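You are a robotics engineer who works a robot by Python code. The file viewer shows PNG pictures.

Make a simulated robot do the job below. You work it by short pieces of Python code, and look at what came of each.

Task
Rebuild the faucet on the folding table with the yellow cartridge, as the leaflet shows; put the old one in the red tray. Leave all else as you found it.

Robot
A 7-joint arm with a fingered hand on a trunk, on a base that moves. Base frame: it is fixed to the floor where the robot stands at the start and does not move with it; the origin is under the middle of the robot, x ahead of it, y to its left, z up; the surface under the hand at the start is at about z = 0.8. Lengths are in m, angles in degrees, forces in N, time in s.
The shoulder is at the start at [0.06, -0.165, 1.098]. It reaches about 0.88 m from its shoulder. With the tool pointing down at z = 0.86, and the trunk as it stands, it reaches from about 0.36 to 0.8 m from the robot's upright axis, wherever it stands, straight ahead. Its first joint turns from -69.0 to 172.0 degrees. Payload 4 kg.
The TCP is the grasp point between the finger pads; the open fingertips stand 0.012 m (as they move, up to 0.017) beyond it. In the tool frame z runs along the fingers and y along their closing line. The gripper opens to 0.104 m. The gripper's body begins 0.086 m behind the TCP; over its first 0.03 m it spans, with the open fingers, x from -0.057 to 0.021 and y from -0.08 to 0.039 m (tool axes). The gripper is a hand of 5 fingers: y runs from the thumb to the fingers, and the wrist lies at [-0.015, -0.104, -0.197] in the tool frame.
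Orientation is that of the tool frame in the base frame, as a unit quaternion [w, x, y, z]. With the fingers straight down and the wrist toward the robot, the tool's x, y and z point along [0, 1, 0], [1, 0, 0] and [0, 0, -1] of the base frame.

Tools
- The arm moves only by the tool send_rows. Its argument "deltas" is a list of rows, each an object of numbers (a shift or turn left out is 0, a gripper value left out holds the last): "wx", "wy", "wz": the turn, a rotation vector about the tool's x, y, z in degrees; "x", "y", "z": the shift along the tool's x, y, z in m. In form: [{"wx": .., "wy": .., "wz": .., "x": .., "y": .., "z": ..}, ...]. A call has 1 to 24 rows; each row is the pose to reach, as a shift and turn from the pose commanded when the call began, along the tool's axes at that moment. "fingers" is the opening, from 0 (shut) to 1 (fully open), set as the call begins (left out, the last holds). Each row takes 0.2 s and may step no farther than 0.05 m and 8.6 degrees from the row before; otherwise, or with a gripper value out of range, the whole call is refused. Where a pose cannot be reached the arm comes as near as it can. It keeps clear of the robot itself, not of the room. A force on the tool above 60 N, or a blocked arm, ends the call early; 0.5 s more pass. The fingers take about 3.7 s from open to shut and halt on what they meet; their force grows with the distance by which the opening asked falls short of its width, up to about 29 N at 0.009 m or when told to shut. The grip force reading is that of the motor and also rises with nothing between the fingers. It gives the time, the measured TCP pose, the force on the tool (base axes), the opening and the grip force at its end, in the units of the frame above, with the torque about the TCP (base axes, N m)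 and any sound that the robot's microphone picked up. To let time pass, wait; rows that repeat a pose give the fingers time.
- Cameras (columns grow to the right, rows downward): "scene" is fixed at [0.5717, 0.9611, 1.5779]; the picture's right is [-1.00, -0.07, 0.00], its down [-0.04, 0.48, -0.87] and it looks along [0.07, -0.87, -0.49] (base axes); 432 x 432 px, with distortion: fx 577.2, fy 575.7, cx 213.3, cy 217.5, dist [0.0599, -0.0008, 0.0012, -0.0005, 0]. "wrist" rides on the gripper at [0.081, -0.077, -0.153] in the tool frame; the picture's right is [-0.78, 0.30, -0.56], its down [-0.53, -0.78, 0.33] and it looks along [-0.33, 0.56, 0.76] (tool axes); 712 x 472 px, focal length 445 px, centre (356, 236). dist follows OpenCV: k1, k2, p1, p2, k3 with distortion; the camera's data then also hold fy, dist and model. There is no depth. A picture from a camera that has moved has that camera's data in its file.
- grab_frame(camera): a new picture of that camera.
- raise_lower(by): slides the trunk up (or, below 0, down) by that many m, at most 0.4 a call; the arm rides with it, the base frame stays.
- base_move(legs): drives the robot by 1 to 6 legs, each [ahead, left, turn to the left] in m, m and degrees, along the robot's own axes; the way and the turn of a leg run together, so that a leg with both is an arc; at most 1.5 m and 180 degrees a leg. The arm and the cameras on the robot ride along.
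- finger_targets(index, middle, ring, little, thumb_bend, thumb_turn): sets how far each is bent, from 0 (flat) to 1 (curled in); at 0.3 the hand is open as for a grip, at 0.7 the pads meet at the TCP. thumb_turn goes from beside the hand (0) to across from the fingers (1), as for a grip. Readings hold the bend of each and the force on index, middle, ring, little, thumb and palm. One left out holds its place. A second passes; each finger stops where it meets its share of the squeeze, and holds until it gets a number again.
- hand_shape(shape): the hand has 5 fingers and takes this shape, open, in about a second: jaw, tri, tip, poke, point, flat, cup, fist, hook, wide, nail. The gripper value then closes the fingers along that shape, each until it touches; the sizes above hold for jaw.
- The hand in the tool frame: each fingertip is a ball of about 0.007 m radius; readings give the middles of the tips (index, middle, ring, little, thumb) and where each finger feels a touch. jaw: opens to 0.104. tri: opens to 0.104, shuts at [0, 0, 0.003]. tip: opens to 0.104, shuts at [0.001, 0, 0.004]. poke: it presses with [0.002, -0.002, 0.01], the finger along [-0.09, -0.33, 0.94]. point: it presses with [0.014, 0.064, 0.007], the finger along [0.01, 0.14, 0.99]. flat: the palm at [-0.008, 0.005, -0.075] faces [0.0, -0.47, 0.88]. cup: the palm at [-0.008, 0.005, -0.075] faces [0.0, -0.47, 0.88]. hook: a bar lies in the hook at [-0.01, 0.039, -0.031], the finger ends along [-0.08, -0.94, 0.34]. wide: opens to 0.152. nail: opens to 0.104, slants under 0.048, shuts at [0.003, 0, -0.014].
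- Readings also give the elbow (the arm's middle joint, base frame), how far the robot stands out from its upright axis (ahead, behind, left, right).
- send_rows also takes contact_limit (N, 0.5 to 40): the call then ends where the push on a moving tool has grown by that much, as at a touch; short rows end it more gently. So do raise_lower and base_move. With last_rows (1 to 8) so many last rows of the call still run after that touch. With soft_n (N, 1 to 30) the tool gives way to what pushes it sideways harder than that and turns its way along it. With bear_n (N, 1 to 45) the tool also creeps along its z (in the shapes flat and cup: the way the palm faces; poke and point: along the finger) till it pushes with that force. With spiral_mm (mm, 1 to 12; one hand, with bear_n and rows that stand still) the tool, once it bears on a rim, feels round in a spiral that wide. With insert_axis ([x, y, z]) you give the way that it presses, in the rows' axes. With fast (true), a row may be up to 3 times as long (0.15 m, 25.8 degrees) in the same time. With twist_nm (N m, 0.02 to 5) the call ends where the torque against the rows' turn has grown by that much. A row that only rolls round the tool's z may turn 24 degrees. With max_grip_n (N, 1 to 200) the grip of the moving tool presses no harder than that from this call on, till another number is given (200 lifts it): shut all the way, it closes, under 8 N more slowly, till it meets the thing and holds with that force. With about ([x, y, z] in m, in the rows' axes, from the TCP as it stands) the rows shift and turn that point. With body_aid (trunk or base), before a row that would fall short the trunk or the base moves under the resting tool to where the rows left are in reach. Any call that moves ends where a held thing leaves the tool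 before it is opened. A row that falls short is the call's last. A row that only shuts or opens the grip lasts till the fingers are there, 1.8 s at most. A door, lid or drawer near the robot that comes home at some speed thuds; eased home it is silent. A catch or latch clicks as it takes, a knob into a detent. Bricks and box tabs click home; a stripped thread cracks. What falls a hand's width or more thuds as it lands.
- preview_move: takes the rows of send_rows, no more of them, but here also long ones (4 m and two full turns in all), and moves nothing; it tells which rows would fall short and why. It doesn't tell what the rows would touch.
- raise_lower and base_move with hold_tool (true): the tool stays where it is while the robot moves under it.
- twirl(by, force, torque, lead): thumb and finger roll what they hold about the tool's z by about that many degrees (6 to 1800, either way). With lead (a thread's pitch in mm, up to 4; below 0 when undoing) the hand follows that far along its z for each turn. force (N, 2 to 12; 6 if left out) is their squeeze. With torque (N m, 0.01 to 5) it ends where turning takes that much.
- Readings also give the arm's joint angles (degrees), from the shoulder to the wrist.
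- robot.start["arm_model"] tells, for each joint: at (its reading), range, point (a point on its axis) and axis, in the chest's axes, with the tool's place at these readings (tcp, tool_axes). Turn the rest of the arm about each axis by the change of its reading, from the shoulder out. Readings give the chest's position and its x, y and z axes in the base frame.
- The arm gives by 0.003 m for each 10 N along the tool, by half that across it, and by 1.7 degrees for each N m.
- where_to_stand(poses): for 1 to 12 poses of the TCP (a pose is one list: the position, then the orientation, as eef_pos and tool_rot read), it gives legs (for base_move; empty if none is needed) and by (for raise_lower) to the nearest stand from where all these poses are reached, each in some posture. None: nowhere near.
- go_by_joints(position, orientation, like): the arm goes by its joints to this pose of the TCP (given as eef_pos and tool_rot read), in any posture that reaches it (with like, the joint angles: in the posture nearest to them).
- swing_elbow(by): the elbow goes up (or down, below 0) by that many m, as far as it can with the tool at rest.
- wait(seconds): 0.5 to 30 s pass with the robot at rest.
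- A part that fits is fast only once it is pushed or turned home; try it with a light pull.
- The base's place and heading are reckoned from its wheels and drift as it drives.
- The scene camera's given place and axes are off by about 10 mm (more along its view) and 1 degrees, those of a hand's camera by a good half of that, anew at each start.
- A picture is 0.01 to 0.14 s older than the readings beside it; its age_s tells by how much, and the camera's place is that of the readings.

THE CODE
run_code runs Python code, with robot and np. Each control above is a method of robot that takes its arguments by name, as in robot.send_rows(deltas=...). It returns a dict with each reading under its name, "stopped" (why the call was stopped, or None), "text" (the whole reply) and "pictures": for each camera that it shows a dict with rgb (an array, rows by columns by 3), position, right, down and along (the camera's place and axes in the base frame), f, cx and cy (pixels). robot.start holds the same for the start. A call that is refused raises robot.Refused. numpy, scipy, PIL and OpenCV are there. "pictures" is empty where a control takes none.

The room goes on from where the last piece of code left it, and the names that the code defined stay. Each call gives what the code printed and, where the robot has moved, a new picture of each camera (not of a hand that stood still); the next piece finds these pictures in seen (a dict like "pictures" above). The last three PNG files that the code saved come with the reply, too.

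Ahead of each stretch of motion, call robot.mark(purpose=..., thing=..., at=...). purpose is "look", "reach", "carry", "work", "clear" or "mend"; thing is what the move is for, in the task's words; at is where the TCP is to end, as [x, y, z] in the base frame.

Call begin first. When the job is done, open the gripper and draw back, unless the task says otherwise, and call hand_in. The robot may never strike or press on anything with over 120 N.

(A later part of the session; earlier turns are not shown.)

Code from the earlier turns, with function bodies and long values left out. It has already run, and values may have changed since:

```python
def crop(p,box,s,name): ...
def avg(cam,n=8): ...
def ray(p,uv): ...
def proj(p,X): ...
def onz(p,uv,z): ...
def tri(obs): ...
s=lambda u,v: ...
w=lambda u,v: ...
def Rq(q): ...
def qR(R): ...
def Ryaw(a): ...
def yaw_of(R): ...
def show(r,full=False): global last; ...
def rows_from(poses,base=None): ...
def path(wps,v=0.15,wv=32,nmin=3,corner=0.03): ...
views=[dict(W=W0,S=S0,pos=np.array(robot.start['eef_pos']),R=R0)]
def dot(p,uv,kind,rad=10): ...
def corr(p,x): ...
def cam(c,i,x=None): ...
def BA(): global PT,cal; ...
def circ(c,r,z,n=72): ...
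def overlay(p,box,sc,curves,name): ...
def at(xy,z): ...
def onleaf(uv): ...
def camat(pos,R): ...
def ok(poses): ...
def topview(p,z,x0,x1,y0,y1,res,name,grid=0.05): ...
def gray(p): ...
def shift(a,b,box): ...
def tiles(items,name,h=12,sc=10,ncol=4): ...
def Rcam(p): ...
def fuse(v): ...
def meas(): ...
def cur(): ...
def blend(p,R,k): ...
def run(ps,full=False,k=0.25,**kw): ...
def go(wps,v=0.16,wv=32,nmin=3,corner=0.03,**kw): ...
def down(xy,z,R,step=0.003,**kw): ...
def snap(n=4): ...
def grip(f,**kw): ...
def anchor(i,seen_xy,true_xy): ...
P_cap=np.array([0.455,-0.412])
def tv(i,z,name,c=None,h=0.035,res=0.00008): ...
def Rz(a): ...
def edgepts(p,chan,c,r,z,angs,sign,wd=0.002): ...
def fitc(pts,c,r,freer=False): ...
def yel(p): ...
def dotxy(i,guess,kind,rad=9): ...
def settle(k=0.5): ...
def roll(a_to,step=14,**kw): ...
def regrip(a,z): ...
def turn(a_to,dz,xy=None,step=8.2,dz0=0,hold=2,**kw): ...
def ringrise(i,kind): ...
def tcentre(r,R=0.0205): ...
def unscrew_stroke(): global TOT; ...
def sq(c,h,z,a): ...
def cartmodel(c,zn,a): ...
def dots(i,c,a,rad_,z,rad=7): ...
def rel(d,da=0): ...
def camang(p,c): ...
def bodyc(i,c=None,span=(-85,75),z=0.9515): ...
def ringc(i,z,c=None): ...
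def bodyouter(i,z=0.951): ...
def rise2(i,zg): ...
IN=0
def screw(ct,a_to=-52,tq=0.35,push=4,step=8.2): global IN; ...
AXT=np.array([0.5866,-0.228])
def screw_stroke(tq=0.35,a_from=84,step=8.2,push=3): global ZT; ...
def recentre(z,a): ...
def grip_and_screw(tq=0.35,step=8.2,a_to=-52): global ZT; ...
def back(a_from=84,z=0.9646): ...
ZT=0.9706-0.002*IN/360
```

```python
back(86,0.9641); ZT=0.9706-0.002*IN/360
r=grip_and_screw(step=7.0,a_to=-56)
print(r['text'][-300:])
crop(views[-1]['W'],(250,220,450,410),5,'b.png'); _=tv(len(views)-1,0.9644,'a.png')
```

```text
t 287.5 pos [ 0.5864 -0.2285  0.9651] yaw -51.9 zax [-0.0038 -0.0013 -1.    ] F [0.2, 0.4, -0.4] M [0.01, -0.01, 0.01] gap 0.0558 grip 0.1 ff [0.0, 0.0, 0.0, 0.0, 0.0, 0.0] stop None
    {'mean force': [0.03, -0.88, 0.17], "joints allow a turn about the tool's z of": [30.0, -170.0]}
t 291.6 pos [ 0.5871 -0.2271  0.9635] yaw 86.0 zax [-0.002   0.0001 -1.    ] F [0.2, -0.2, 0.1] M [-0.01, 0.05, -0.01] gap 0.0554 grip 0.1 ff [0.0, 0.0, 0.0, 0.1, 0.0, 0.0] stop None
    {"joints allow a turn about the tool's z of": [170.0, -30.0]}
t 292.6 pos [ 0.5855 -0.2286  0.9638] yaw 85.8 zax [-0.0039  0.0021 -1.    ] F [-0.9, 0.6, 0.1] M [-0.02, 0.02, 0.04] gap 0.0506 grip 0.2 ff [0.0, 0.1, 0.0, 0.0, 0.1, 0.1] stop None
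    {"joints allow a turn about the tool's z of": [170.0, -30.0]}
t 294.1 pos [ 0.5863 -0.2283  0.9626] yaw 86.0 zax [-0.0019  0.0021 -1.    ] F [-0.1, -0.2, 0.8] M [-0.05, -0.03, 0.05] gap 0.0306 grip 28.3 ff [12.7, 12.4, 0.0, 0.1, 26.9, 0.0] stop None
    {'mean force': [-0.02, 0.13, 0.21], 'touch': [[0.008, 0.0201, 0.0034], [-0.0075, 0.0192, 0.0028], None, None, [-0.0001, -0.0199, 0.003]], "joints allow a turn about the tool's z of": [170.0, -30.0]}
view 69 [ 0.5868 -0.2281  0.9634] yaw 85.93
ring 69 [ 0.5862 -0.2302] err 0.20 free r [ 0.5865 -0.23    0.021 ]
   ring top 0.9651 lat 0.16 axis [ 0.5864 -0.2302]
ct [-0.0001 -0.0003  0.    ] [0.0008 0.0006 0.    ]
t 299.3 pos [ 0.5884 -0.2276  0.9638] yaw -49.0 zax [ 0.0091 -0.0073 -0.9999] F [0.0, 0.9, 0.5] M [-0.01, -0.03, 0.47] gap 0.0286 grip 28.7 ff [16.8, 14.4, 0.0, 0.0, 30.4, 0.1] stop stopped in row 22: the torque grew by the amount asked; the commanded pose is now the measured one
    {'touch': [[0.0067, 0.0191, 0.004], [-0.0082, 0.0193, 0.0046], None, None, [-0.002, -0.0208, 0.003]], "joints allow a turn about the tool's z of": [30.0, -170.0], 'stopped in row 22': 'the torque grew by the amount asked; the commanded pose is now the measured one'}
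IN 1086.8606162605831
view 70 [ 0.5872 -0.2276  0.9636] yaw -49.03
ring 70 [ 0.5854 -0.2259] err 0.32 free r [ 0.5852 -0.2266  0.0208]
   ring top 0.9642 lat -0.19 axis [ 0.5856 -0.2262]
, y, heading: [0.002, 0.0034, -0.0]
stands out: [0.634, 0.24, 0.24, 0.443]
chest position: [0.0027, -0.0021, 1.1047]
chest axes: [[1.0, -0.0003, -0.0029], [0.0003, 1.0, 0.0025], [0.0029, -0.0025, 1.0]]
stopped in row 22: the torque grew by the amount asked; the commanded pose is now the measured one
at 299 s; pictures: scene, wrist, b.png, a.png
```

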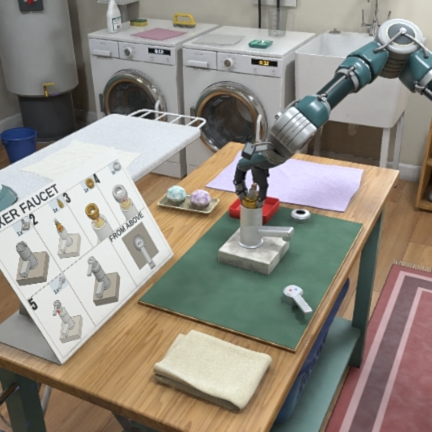

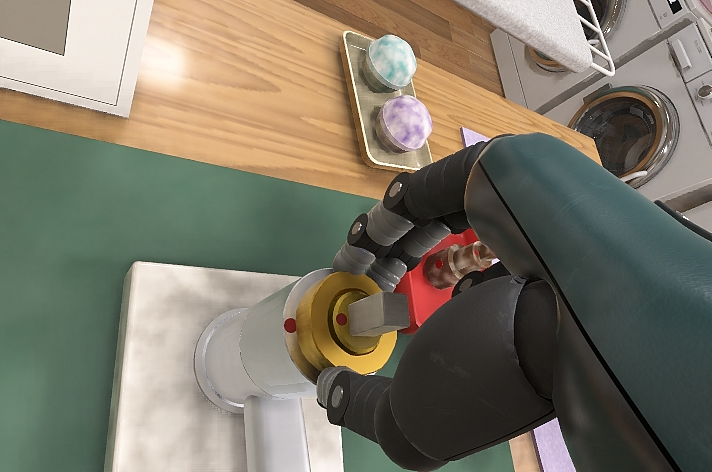

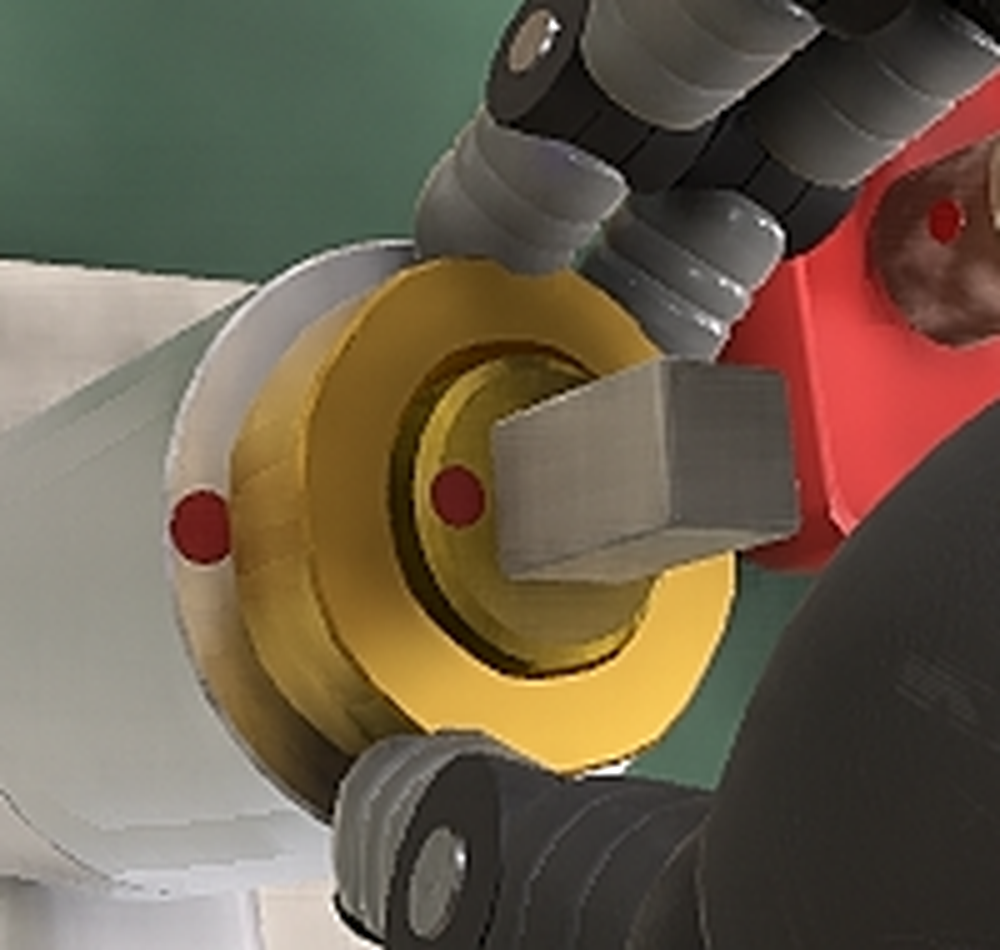

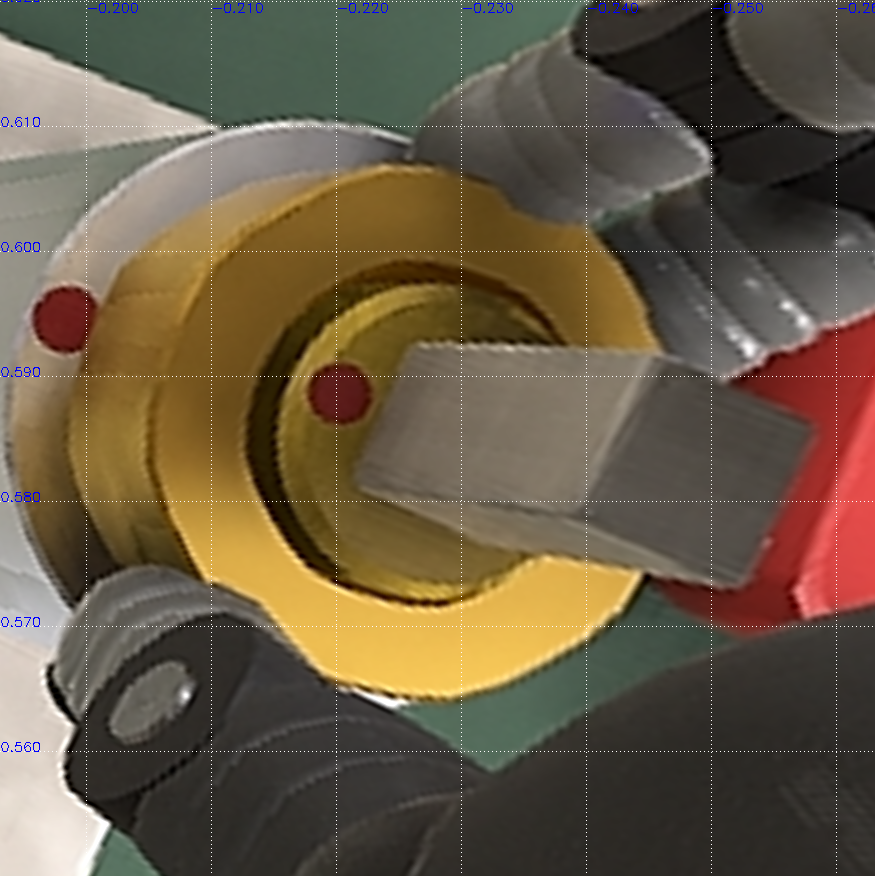

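```python
r=robot.send_rows(deltas=[dict(wz=a) for a in(1,2,3,4,5,5)],twist_nm=0.25); show(r); blend(*meas(),1.0)
V=snap(2); i=len(views)-1; rise2(i,0.9644)
_=tv(i,0.9644,'a.png'); _=tv(19,0.9644,'b.png')
print(shift(views[0]['S'],views[-1]['S'],(214,236,252,272)),shift(views[0]['S'],views[-1]['S'],(270,222,298,245)))
```

```text
t 301.5 pos [ 0.5923 -0.236   0.9662] yaw -54.6 zax [ 0.0176 -0.0091 -0.9998] F [5.9, -8.3, -1.6] M [-0.01, -0.01, 0.08] gap 0.0082 grip 28.8 ff [0.1, 10.2, 0.0, 0.1, 0.0, 0.0] stop stopped in row 6: the held thing left the tool; the commanded pose is now the measured one
    {'touch': [None, [-0.009, 0.0034, 0.002], None, None, None], "joints allow a turn about the tool's z of": [30.0, -170.0], 'stopped in row 6': 'the held thing left the tool; the commanded pose is now the measured one'}
view 71 [ 0.5924 -0.2346  0.9673] yaw -54.57
ring 71 [ 0.5951 -0.2443] err 0.67 free r [ 0.5951 -0.2443  0.0213]
   ring top 0.9607 lat 0.77 axis [ 0.5939 -0.2472]
(array([ 0.7549, -0.4274]), 0.9838) (array([1.7551, 0.6376]), 0.9835)
at 302 s; pictures: scene, wrist, a.png, b.png
```

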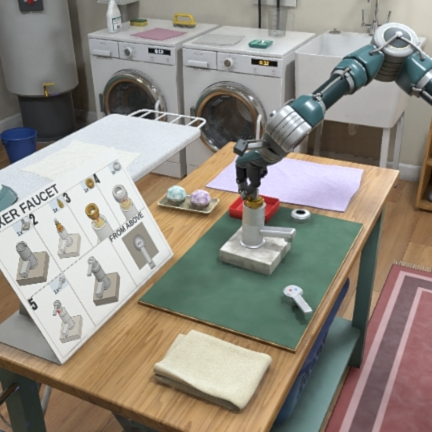

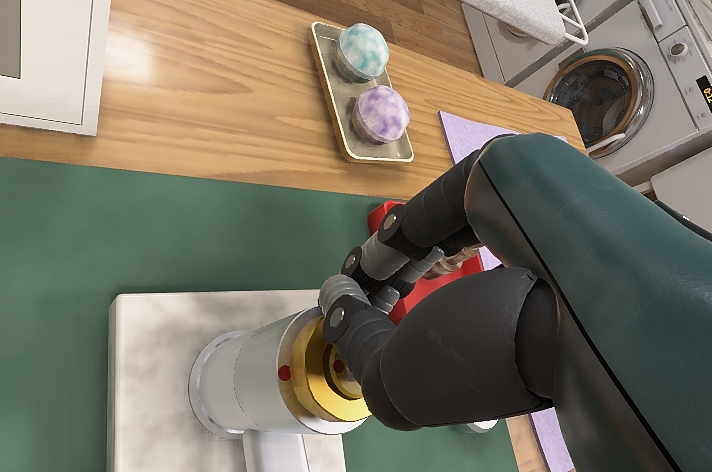

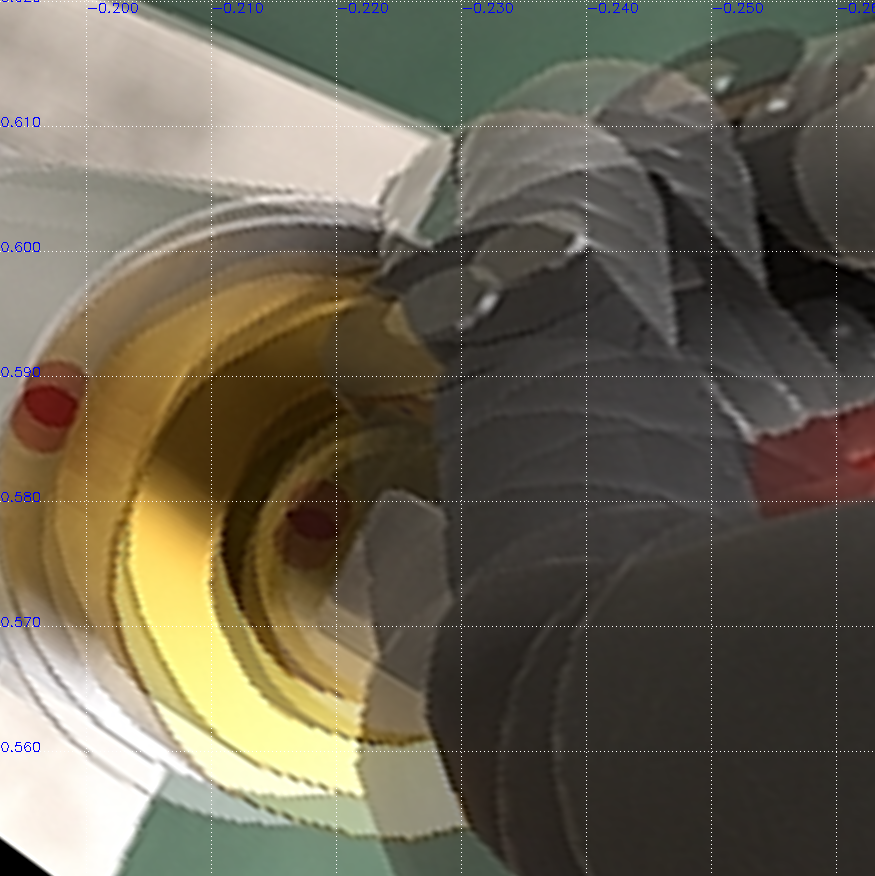

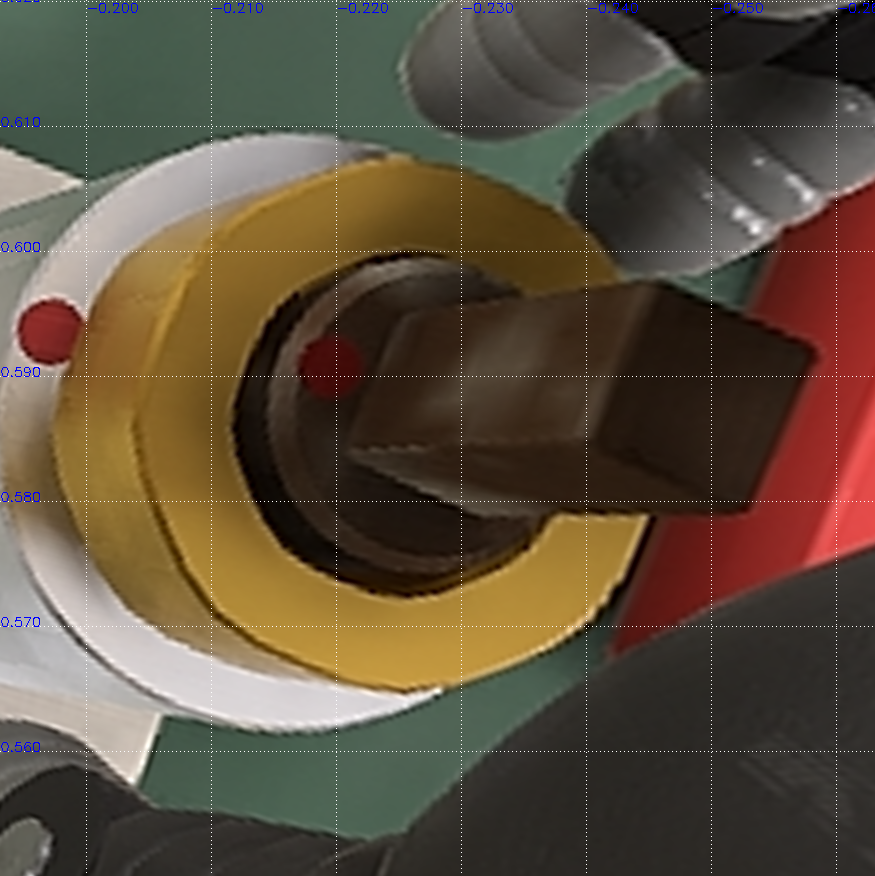

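```python
print(r['text'])
V=snap(2); i=len(views)-1
crop(V['W'],(200,200,450,450),4,'a.png'); crop(V['S'],(205,135,310,285),7,'b.png'); crop(views[70]['S'],(205,135,310,285),7,'c.png')
print(shift(views[0]['S'],views[-1]['S'],(214,236,252,272)),shift(views[0]['S'],views[-1]['S'],(270,222,298,245)))
```

```text
clock: 301.5
eef_pos: [0.5923, -0.236, 0.9662]
tool_rot: [0.007, 0.953, 0.304, 0.007]
force: [5.9, -8.3, -1.6]
moment: [-0.01, -0.01, 0.08]
finger_gap: 0.0082
grasp_force: 28.8
shape: tri
bend: [0.7, 0.71, 1.0, 1.0, 0.74, 0.96]
finger forces: [0.1, 10.2, 0.0, 0.1, 0.0, 0.0]
fingertips: [[0.0045, 0.008, 0.0031], [-0.0092, 0.0075, 0.0015], [-0.025, -0.0044, -0.0655], [-0.0369, -0.0052, -0.0712], [0.0133, 0.0094, -0.0072]]
touch: [-, [-0.009, 0.0034, 0.002], -, -, -]
joint angles: [-51.9, 142.9, 46.9, 99.8, 79.6, -80.2, 111.2]
elbow: [0.2864, -0.3607, 1.261]
joints allow a turn about the tool's z of: [30.0, -170.0]
trunk travel left (down, up): [-0.594, 0.316]
robot x, y, heading: [0.002, 0.0034, -0.0]
stands out: [0.632, 0.24, 0.24, 0.445]
chest position: [0.0046, -0.0054, 1.1042]
chest axes: [[1.0, -0.0002, -0.0041], [0.0002, 1.0, 0.0046], [0.0041, -0.0046, 1.0]]
stopped in row 6: the held thing left the tool; the commanded pose is now the measured one
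view 72 [ 0.5924 -0.2346  0.9673] yaw -54.57
(array([ 0.7645, -0.4338]), 0.9838) (array([1.752 , 0.6329]), 0.9834)
at 302 s; pictures: a.png, b.png, c.png
```

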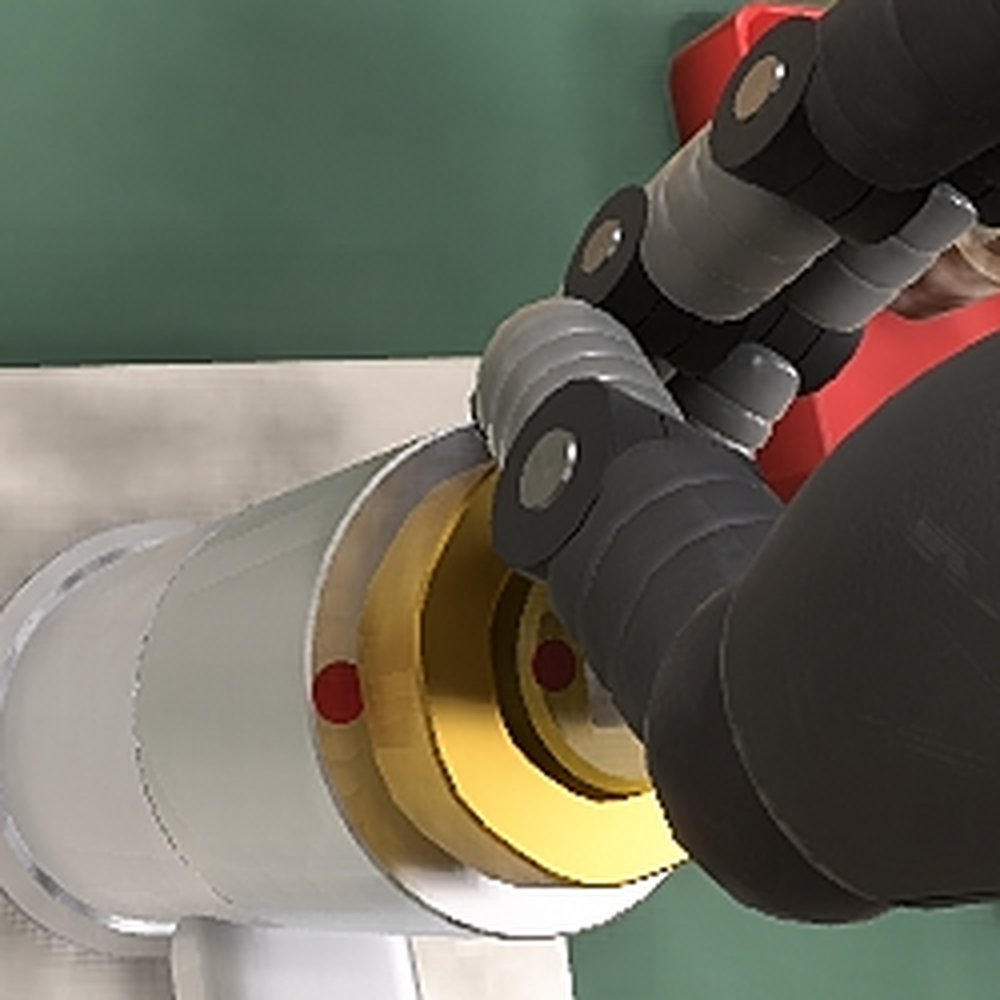

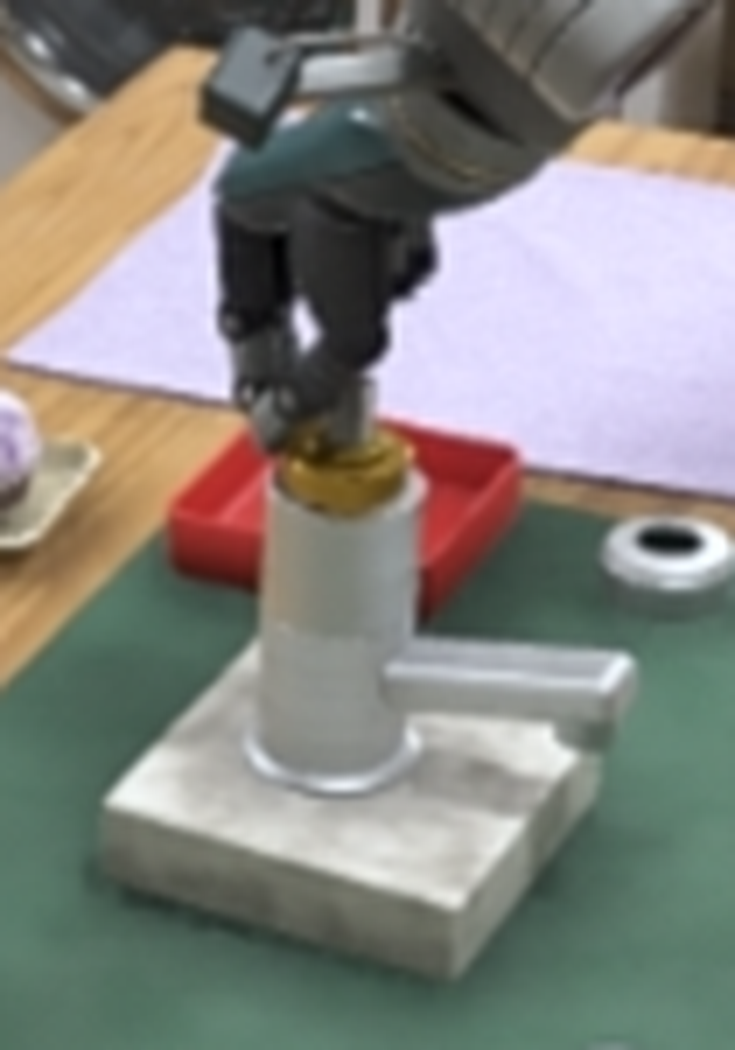

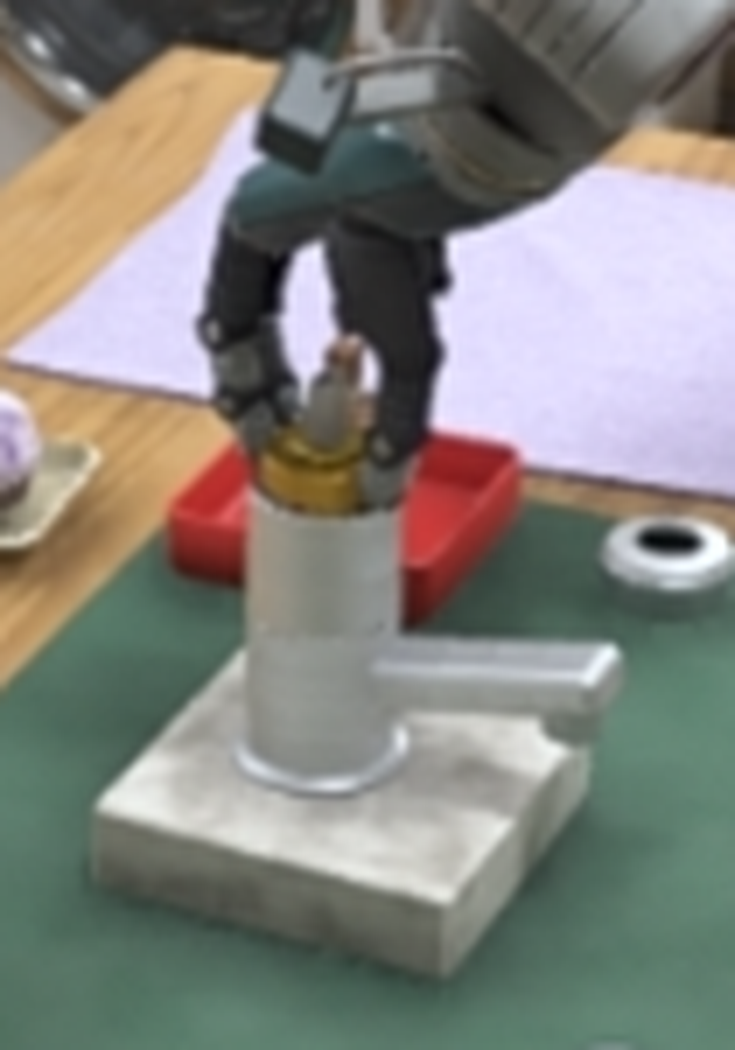

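```python
robot.mark(purpose='mend',thing='faucet',at=[0.599,-0.245,1.02])
rows=[dict(y=y) for y in(0.0015,0.0035,0.0055,0.0075,0.0095)]+[dict(y=0.0115,z=-z) for z in(0.003,0.009,0.018,0.03,0.042,0.05,0.053)]
r=robot.send_rows(deltas=rows); show(r); blend(*meas(),1.0)
V=snap(); i=len(views)-1
crop(V['W'],(150,220,400,470),4,'a.png'); crop(V['S'],(205,135,310,285),7,'b.png')
print(shift(views[0]['S'],views[-1]['S'],(214,236,252,272)),shift(views[0]['S'],views[-1]['S'],(270,222,298,245)))
_=tv(i,0.9644,'c.png')
```

```text
t 303.5 pos [ 0.5979 -0.2409  0.9651] yaw -54.7 zax [ 0.0195 -0.0085 -0.9998] F [6.4, -7.7, -2.1] M [-0.02, 0.0, 0.11] gap 0.0025 grip 28.9 ff [0.1, 9.4, 0.0, 0.0, 0.1, 0.0] stop stopped in row 3: the held thing left the tool; the commanded pose is now the measured one
    {'touch': [None, [-0.0085, -0.0014, 0.0018], None, None, None], "joints allow a turn about the tool's z of": [30.0, -170.0], 'stopped in row 3': 'the held thing left the tool; the commanded pose is now the measured one'}
view 73 [ 0.5975 -0.2401  0.9658] yaw -54.71
(array([ 0.8814, -0.0791]), 0.9893) (array([1.4922, 0.5419]), 0.9884)
at 304 s; pictures: scene, wrist, a.png, b.png, c.png
```

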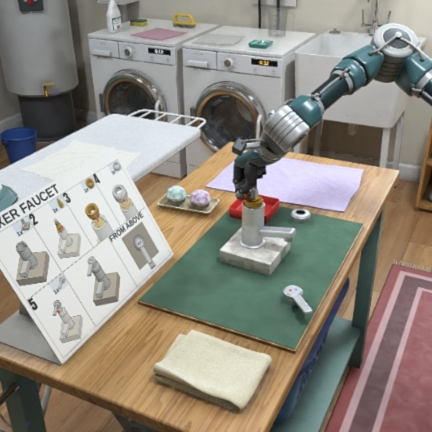

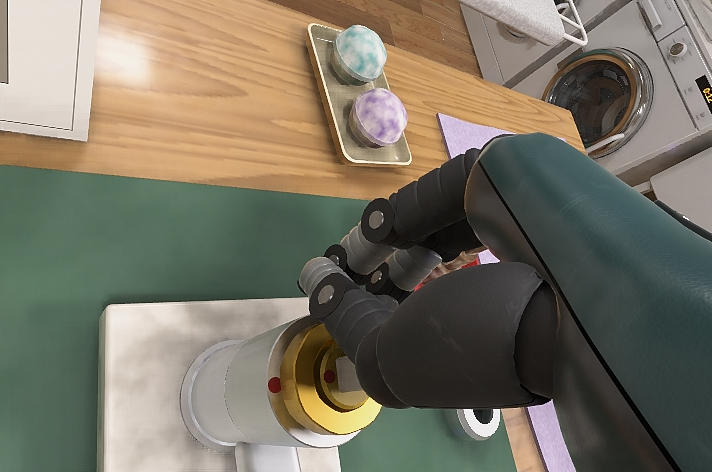

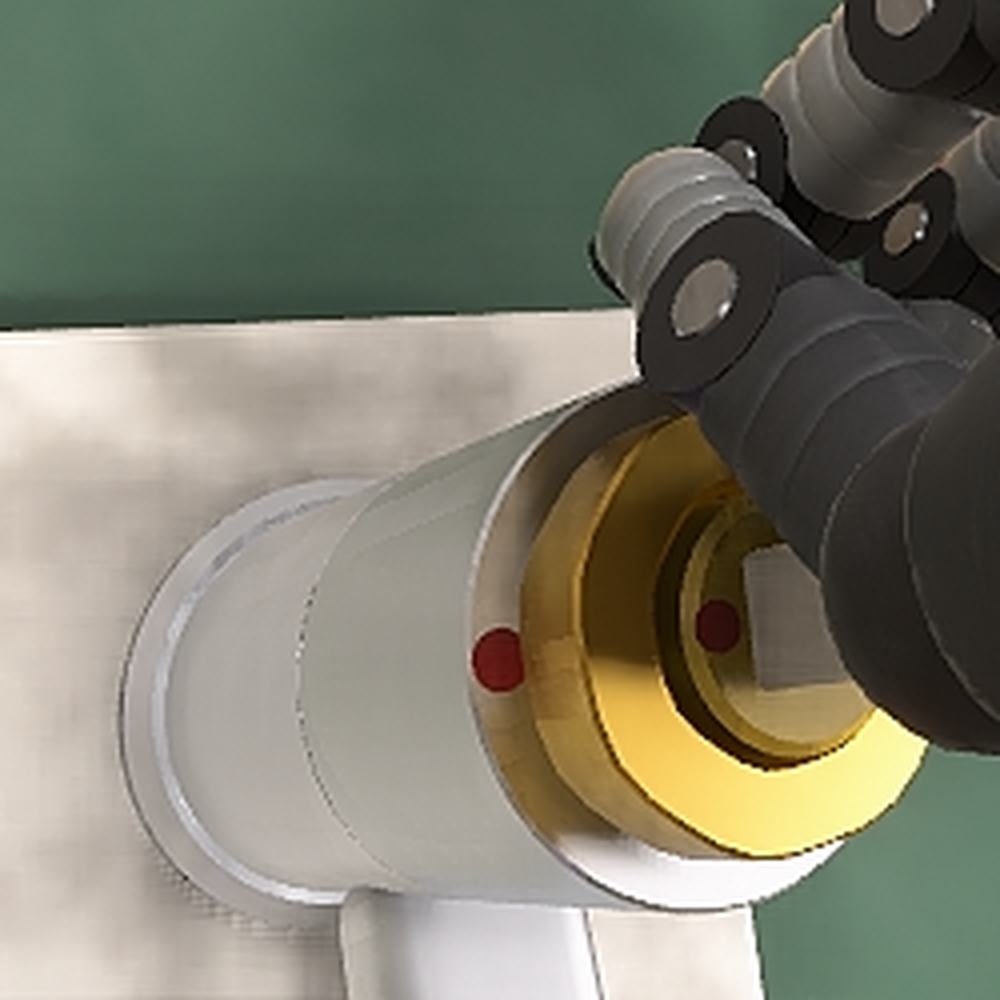

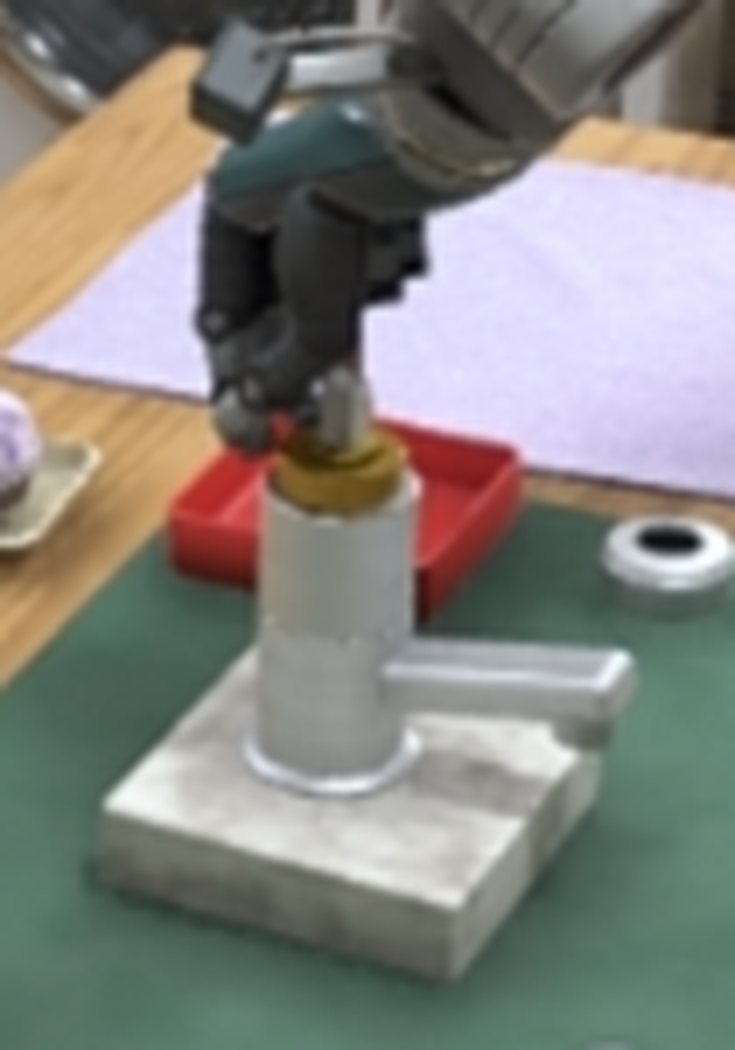

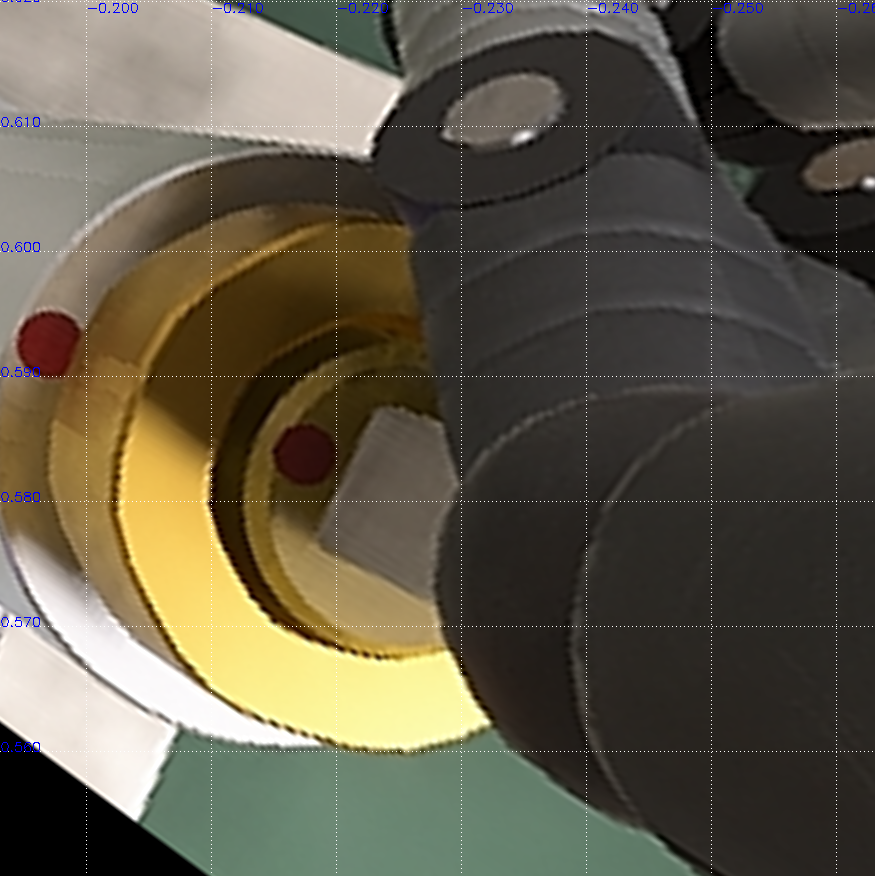

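```python
print(r['bend'],r['fingertips'])
r=robot.finger_targets(index=0.6,middle=0.6); show(r); print(r['bend'],r['fingertips'])
assert np.linalg.norm(r['force'])<4
blend(*meas(),1.0); p,R=cur()
r=go([(at(p,1.02),Ryaw(-52))],v=0.08)
V=snap(); i=len(views)-1
crop(V['W'],(150,220,400,470),4,'a.png'); crop(V['S'],(205,135,310,285),7,'b.png')
print(shift(views[0]['S'],views[-1]['S'],(214,236,252,272)),shift(views[0]['S'],views[-1]['S'],(270,222,298,245)))
_=tv(i,0.9644,'c.png')
```

```text
[0.7, 0.71, 1.0, 1.0, 0.73, 0.92] [[0.0127, 0.005, 0.0032], [-0.0093, 0.0037, 0.0021], [-0.0249, -0.0055, -0.0662], [-0.0364, -0.0049, -0.0704], [0.0211, 0.006, -0.0062]]
t 304.9 pos [ 0.5951 -0.2371  0.9674] yaw -54.6 zax [ 0.017  -0.0072 -0.9998] F [0.1, -0.8, -0.1] M [0.0, 0.0, 0.0] gap 0.0002 grip 0.0 ff [0.1, 0.0, 0.0, 0.0, 0.0, 0.1] stop None
    {'mean force': [1.75, -1.73, -0.22]}
[0.57, 0.6, 1.0, 1.0, 0.85, 1.0] [[0.0057, 0.0232, 0.0041], [-0.0095, 0.0202, 0.0041], [-0.0251, -0.0039, -0.0672], [-0.0369, -0.0048, -0.0718], [0.0059, 0.0181, -0.0091]]
t 306.5 pos [ 0.5936 -0.2365  1.0212] yaw -51.8 zax [ 0.007  -0.0018 -1.    ] F [-0.4, -0.4, 0.6] M [0.02, 0.01, 0.03] gap 0.0001 grip 0.1 ff [0.0, 0.0, 0.0, 0.0, 0.0, 0.0] stop None
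    {"joints allow a turn about the tool's z of": [40.0, -170.0]}
view 74 [ 0.594  -0.2363  1.0203] yaw -51.78
(array([1.0026, 0.2498]), 0.994) (array([1.1759, 0.4091]), 0.9906)
at 307 s; pictures: scene, wrist, a.png, b.png, c.png
```

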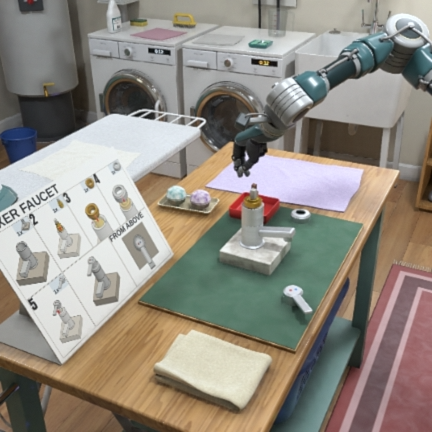

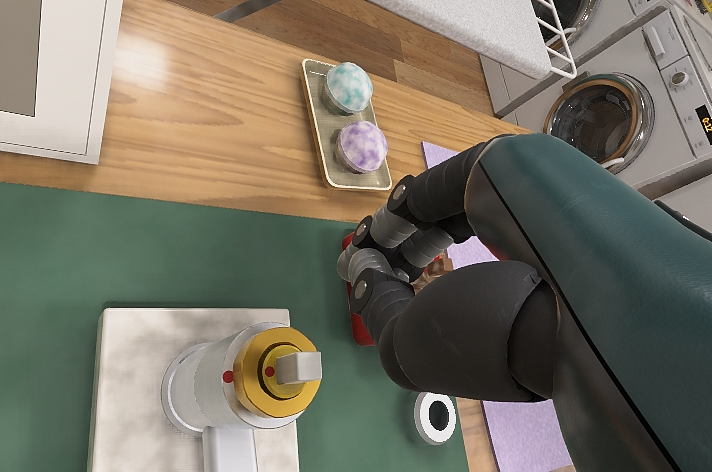

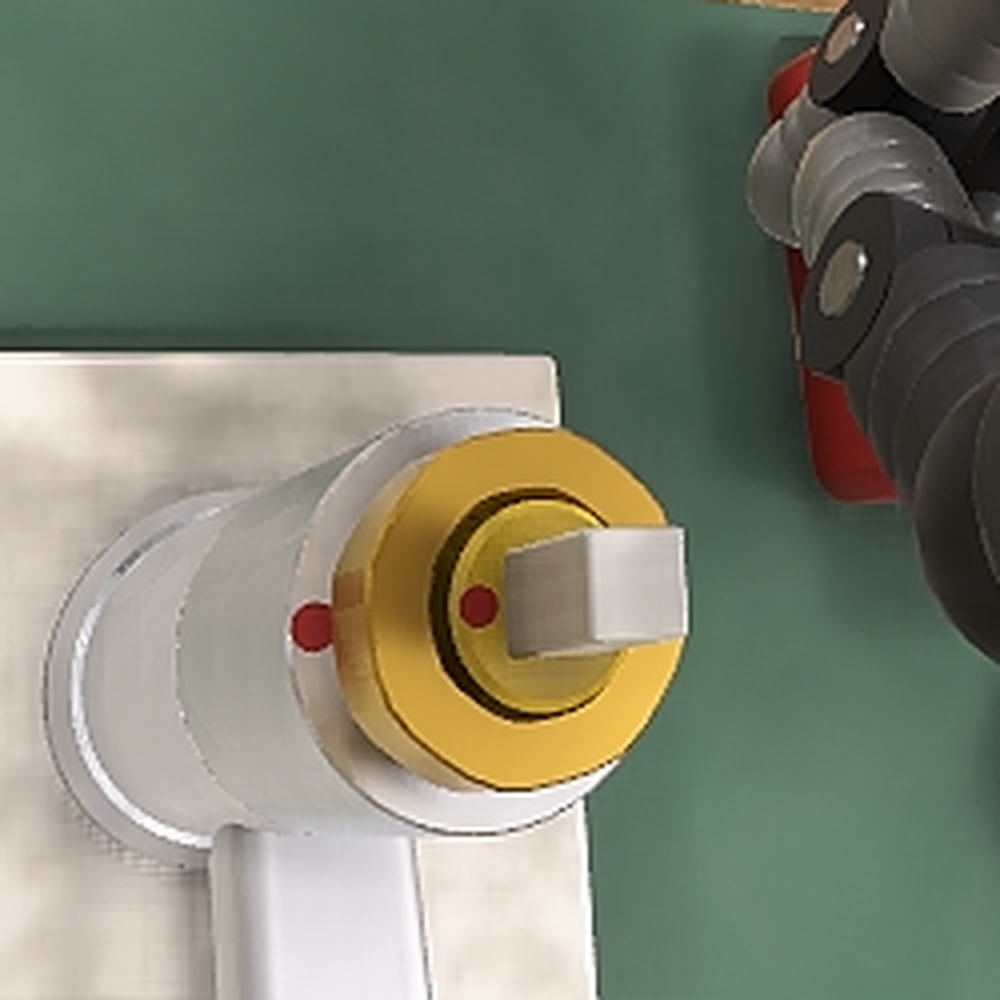

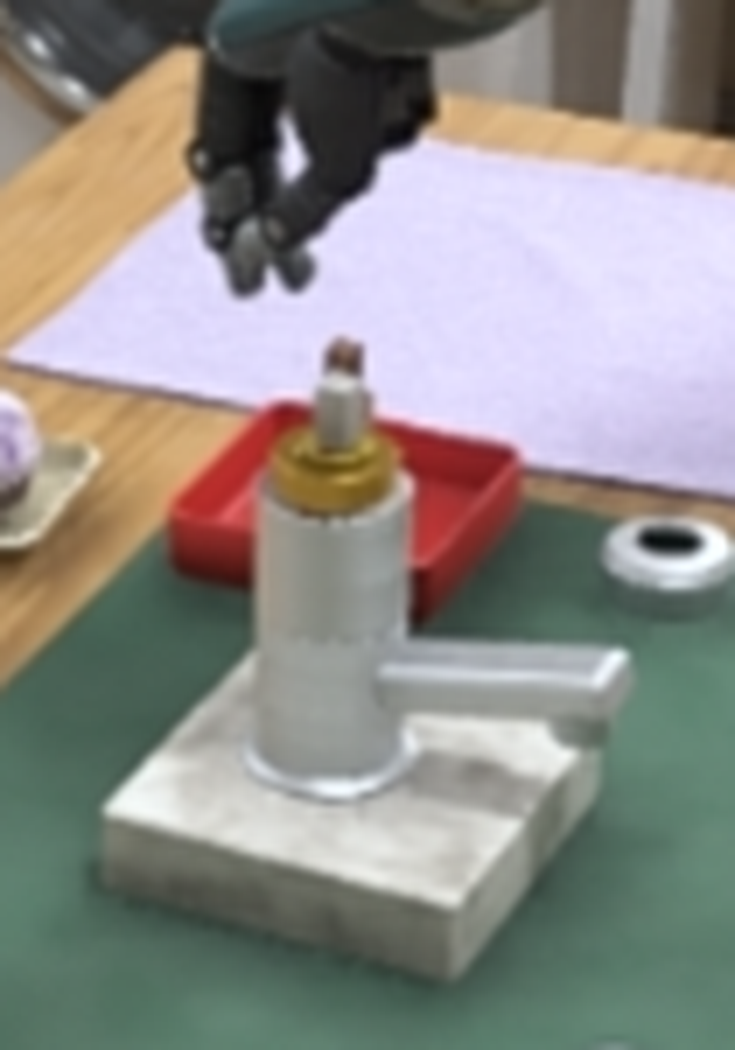

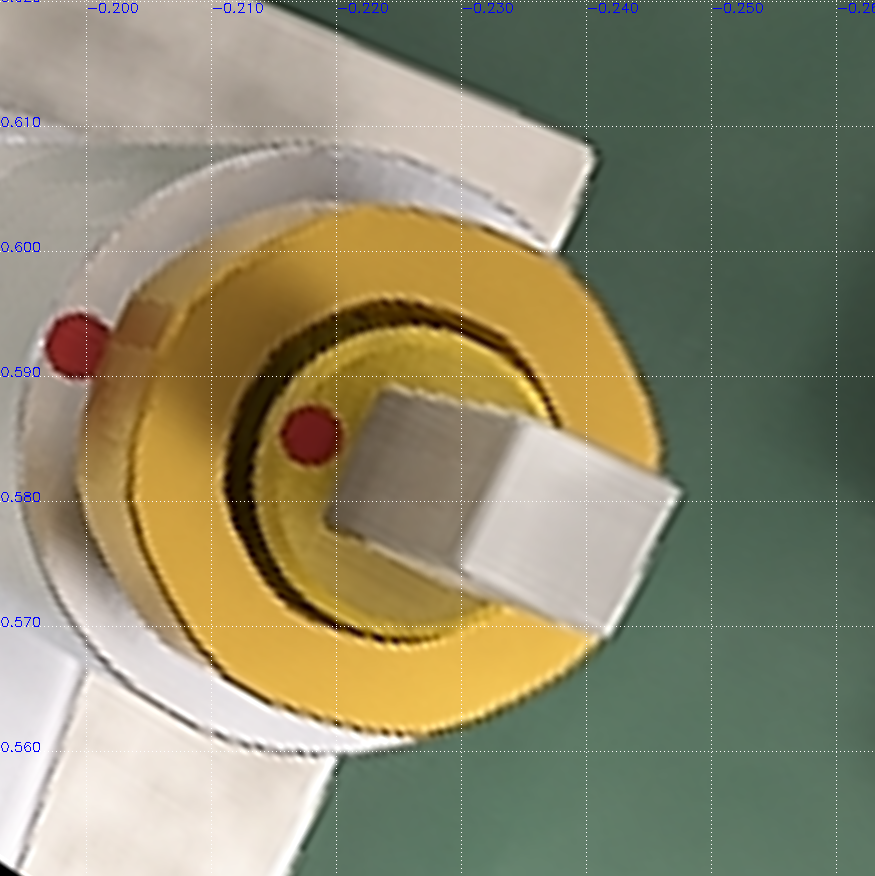

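```python
AX=np.array([0.5818,-0.2272])
robot.mark(purpose='reach',thing='chrome cap of the faucet',at=[0.455,-0.412,0.825])
settle()
r=go([(at((0.50,-0.35),1.01),Ryaw(-12)),(at(P_cap,0.92),Ryaw(5)),(at(P_cap,0.862),Ryaw(5))],v=0.17,wv=36,corner=0.022,fingers=0.7); print(r['joint angles'],r['shape'],r['fingertips'])
V=snap(2); i=len(views)-1
_=tv(i,0.8315,'a.png',P_cap); _=tv(13,0.8315,'b.png',P_cap)
```

```text
t 309.5 pos [ 0.4542 -0.4108  0.8609] yaw 5.3 zax [ 0.0015 -0.0013 -1.    ] F [0.5, 0.6, 0.2] M [-0.03, -0.03, 0.02] gap 0.0743 grip 0.0 ff [0.0, 0.0, 0.1, 0.0, 0.1, 0.1] stop None
    {"joints allow a turn about the tool's z of": [180.0, -180.0]}
[-35.8, 77.6, 35.7, 113.3, 72.5, -56.9, 12.6] tri [[0.008, 0.0429, 0.0033], [-0.0088, 0.0429, 0.0038], [-0.0251, -0.0068, -0.0557], [-0.0368, -0.0086, -0.0622], [-0.0011, -0.0438, 0.0028]]
view 75 [ 0.4541 -0.4114  0.8609] yaw 5.26
Traceback (most recent call last):
  File "code66", line 7, in <module>
    _=tv(i,0.8315,'a.png',P_cap); _=tv(13,0.8315,'b.png',P_cap)
  File "code24", line 10, in tv
    return topview(cam('W',i),z,c[0]-h,c[0]+h,c[1]-h,c[1]+h,res,name,0.01)
  File "code11", line 8, in topview
    r_=int((x1-x)/res); im[r_,::4]=(255,255,255); cv2.putText(im,'%.3f'%x,(0,r_),0,0.45,(0,0,255))
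                        ~~^^^^^^^^
IndexError: index 875 is out of bounds for axis 0 with size 875
at 310 s; pictures: scene, wrist
```

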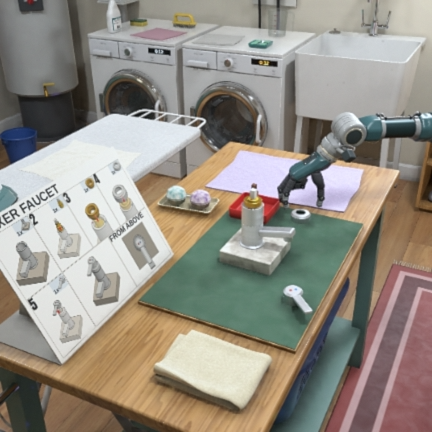

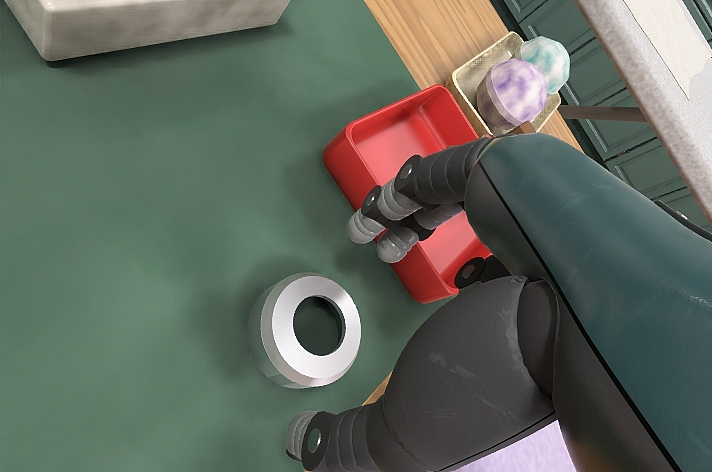

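```python
def capc(i,z,c=None,span=(-110,111)):
    p=cam('W',i); c=views[i]['pos'][:2] if c is None else c; a0=camang(p,c); im=p['rgb'].astype(float)[...,2]
    for wd in(0.004,0.002,0.001): pts=edgepts(p,im,c,0.0135,z,a0+np.arange(*span,4),1,wd); x,e=fitc(pts,c,0.0135); c=x[:2]
    print('cap',i,c,'err %.2f'%e,'tool',views[i]['R'].inv().apply(at(c,z)-views[i]['pos'])); return c
capc(10,0.9735,span=(-90,90)); capc(11,0.9735+0.052); c13=capc(13,0.8332); c=capc(i,0.8332)
blend(V['pos'],V['R'],0.7)
tg=c+[0.0012,0.0003]; print(tg)
r=go([(at(tg,0.8255),Ryaw(5))],v=0.07,fingers=0.62)
r=grip(0.0); settle()
V=snap(2); capc(len(views)-1,0.8332); crop(V['W'],(250,220,450,410),5,'c.png')
assert 0.034<r['finger_gap']<0.048
DZ_cap=0.8332-V['pos'][2]; print(DZ_cap)
robot.mark(purpose='carry',thing='chrome cap of the faucet',at=[0.582,-0.227,0.966])
p=cur()[0]
r=go([(at(p,0.91),Ryaw(5)),(at((0.49,-0.35),1.02),Ryaw(7)),(at(AX,1.018),Ryaw(10))],v=0.16); print(r['joint angles'])
V=snap(); i=len(views)-1
cb=bodyouter(i); cc=capc(i,V['pos'][2]+DZ_cap); print(cb,cb-cc,'ref',bodyouter(11)-capc(11,0.9735+0.052))
crop(V['W'],(180,220,450,440),4,'a.png')
crop(V['S'],(220,150,290,230),12,'b.png')
```

```text
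cap 10 [ 0.585  -0.2275] err 0.10 tool [ 0.0013  0.0006 -0.0077]
cap 11 [ 0.5845 -0.2274] err 0.12 tool [ 0.0013  0.0002 -0.0079]
cap 13 [ 0.4553 -0.4117] err 0.14 tool [ 0.0007  0.0005 -0.0077]
cap 75 [ 0.4549 -0.4101] err 0.09 tool [0.0013 0.0009 0.0277]
[ 0.4561 -0.4098]
t 311.1 pos [ 0.4565 -0.4095  0.8241] yaw 4.8 zax [-0.0015  0.0014 -1.    ] F [0.3, -0.7, 0.1] M [-0.03, 0.03, 0.0] gap 0.0647 grip 0.1 ff [0.0, 0.0, 0.0, 0.0, 0.0, 0.0] stop None
    {"joints allow a turn about the tool's z of": [180.0, -170.0]}
t 312.8 pos [ 0.4566 -0.4095  0.8245] yaw 4.8 zax [-0.0015  0.0014 -1.    ] F [0.7, 0.3, -0.2] M [0.01, 0.02, 0.02] gap 0.0388 grip 29.0 ff [14.1, 14.7, 0.0, 0.1, 27.8, 0.0] stop None
    {'mean force': [0.16, -0.13, 0.24], 'touch': [[0.0072, 0.024, 0.0042], [-0.0075, 0.024, 0.0043], None, None, [0.0005, -0.0245, 0.0029]], "joints allow a turn about the tool's z of": [180.0, -170.0]}
view 76 [ 0.4564 -0.4098  0.8247] yaw 4.76
cap 76 [ 0.4545 -0.4099] err 0.11 tool [ 0.0001 -0.0018 -0.0085]
0.008479455821309156
t 316.2 pos [ 0.5833 -0.2279  1.02  ] yaw 9.7 zax [ 0.0002 -0.0028 -1.    ] F [-0.5, 0.5, -0.5] M [0.02, 0.0, 0.01] gap 0.0377 grip 29.1 ff [15.4, 14.0, 0.0, 0.0, 28.9, 0.0] stop None
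    {'touch': [[0.0069, 0.0245, 0.0043], [-0.0082, 0.023, 0.0044], None, None, [0.0017, -0.0255, 0.0028]], "joints allow a turn about the tool's z of": [100.0, -110.0]}
[-42.3, 126.2, 46.2, 102.7, 93.9, -50.6, 35.7]
view 77 [ 0.5829 -0.2278  1.0193] yaw 9.70
cap 77 [ 0.5809 -0.2271] err 0.08 tool [ 0.0009 -0.0018 -0.0085]
cap 11 [ 0.5845 -0.2274] err 0.12 tool [ 0.0013  0.0002 -0.0079]
[ 0.5822 -0.2272] [ 0.0013 -0.0001] ref [-0.0003  0.0004]
at 316 s; pictures: scene, wrist, c.png, a.png, b.png
```

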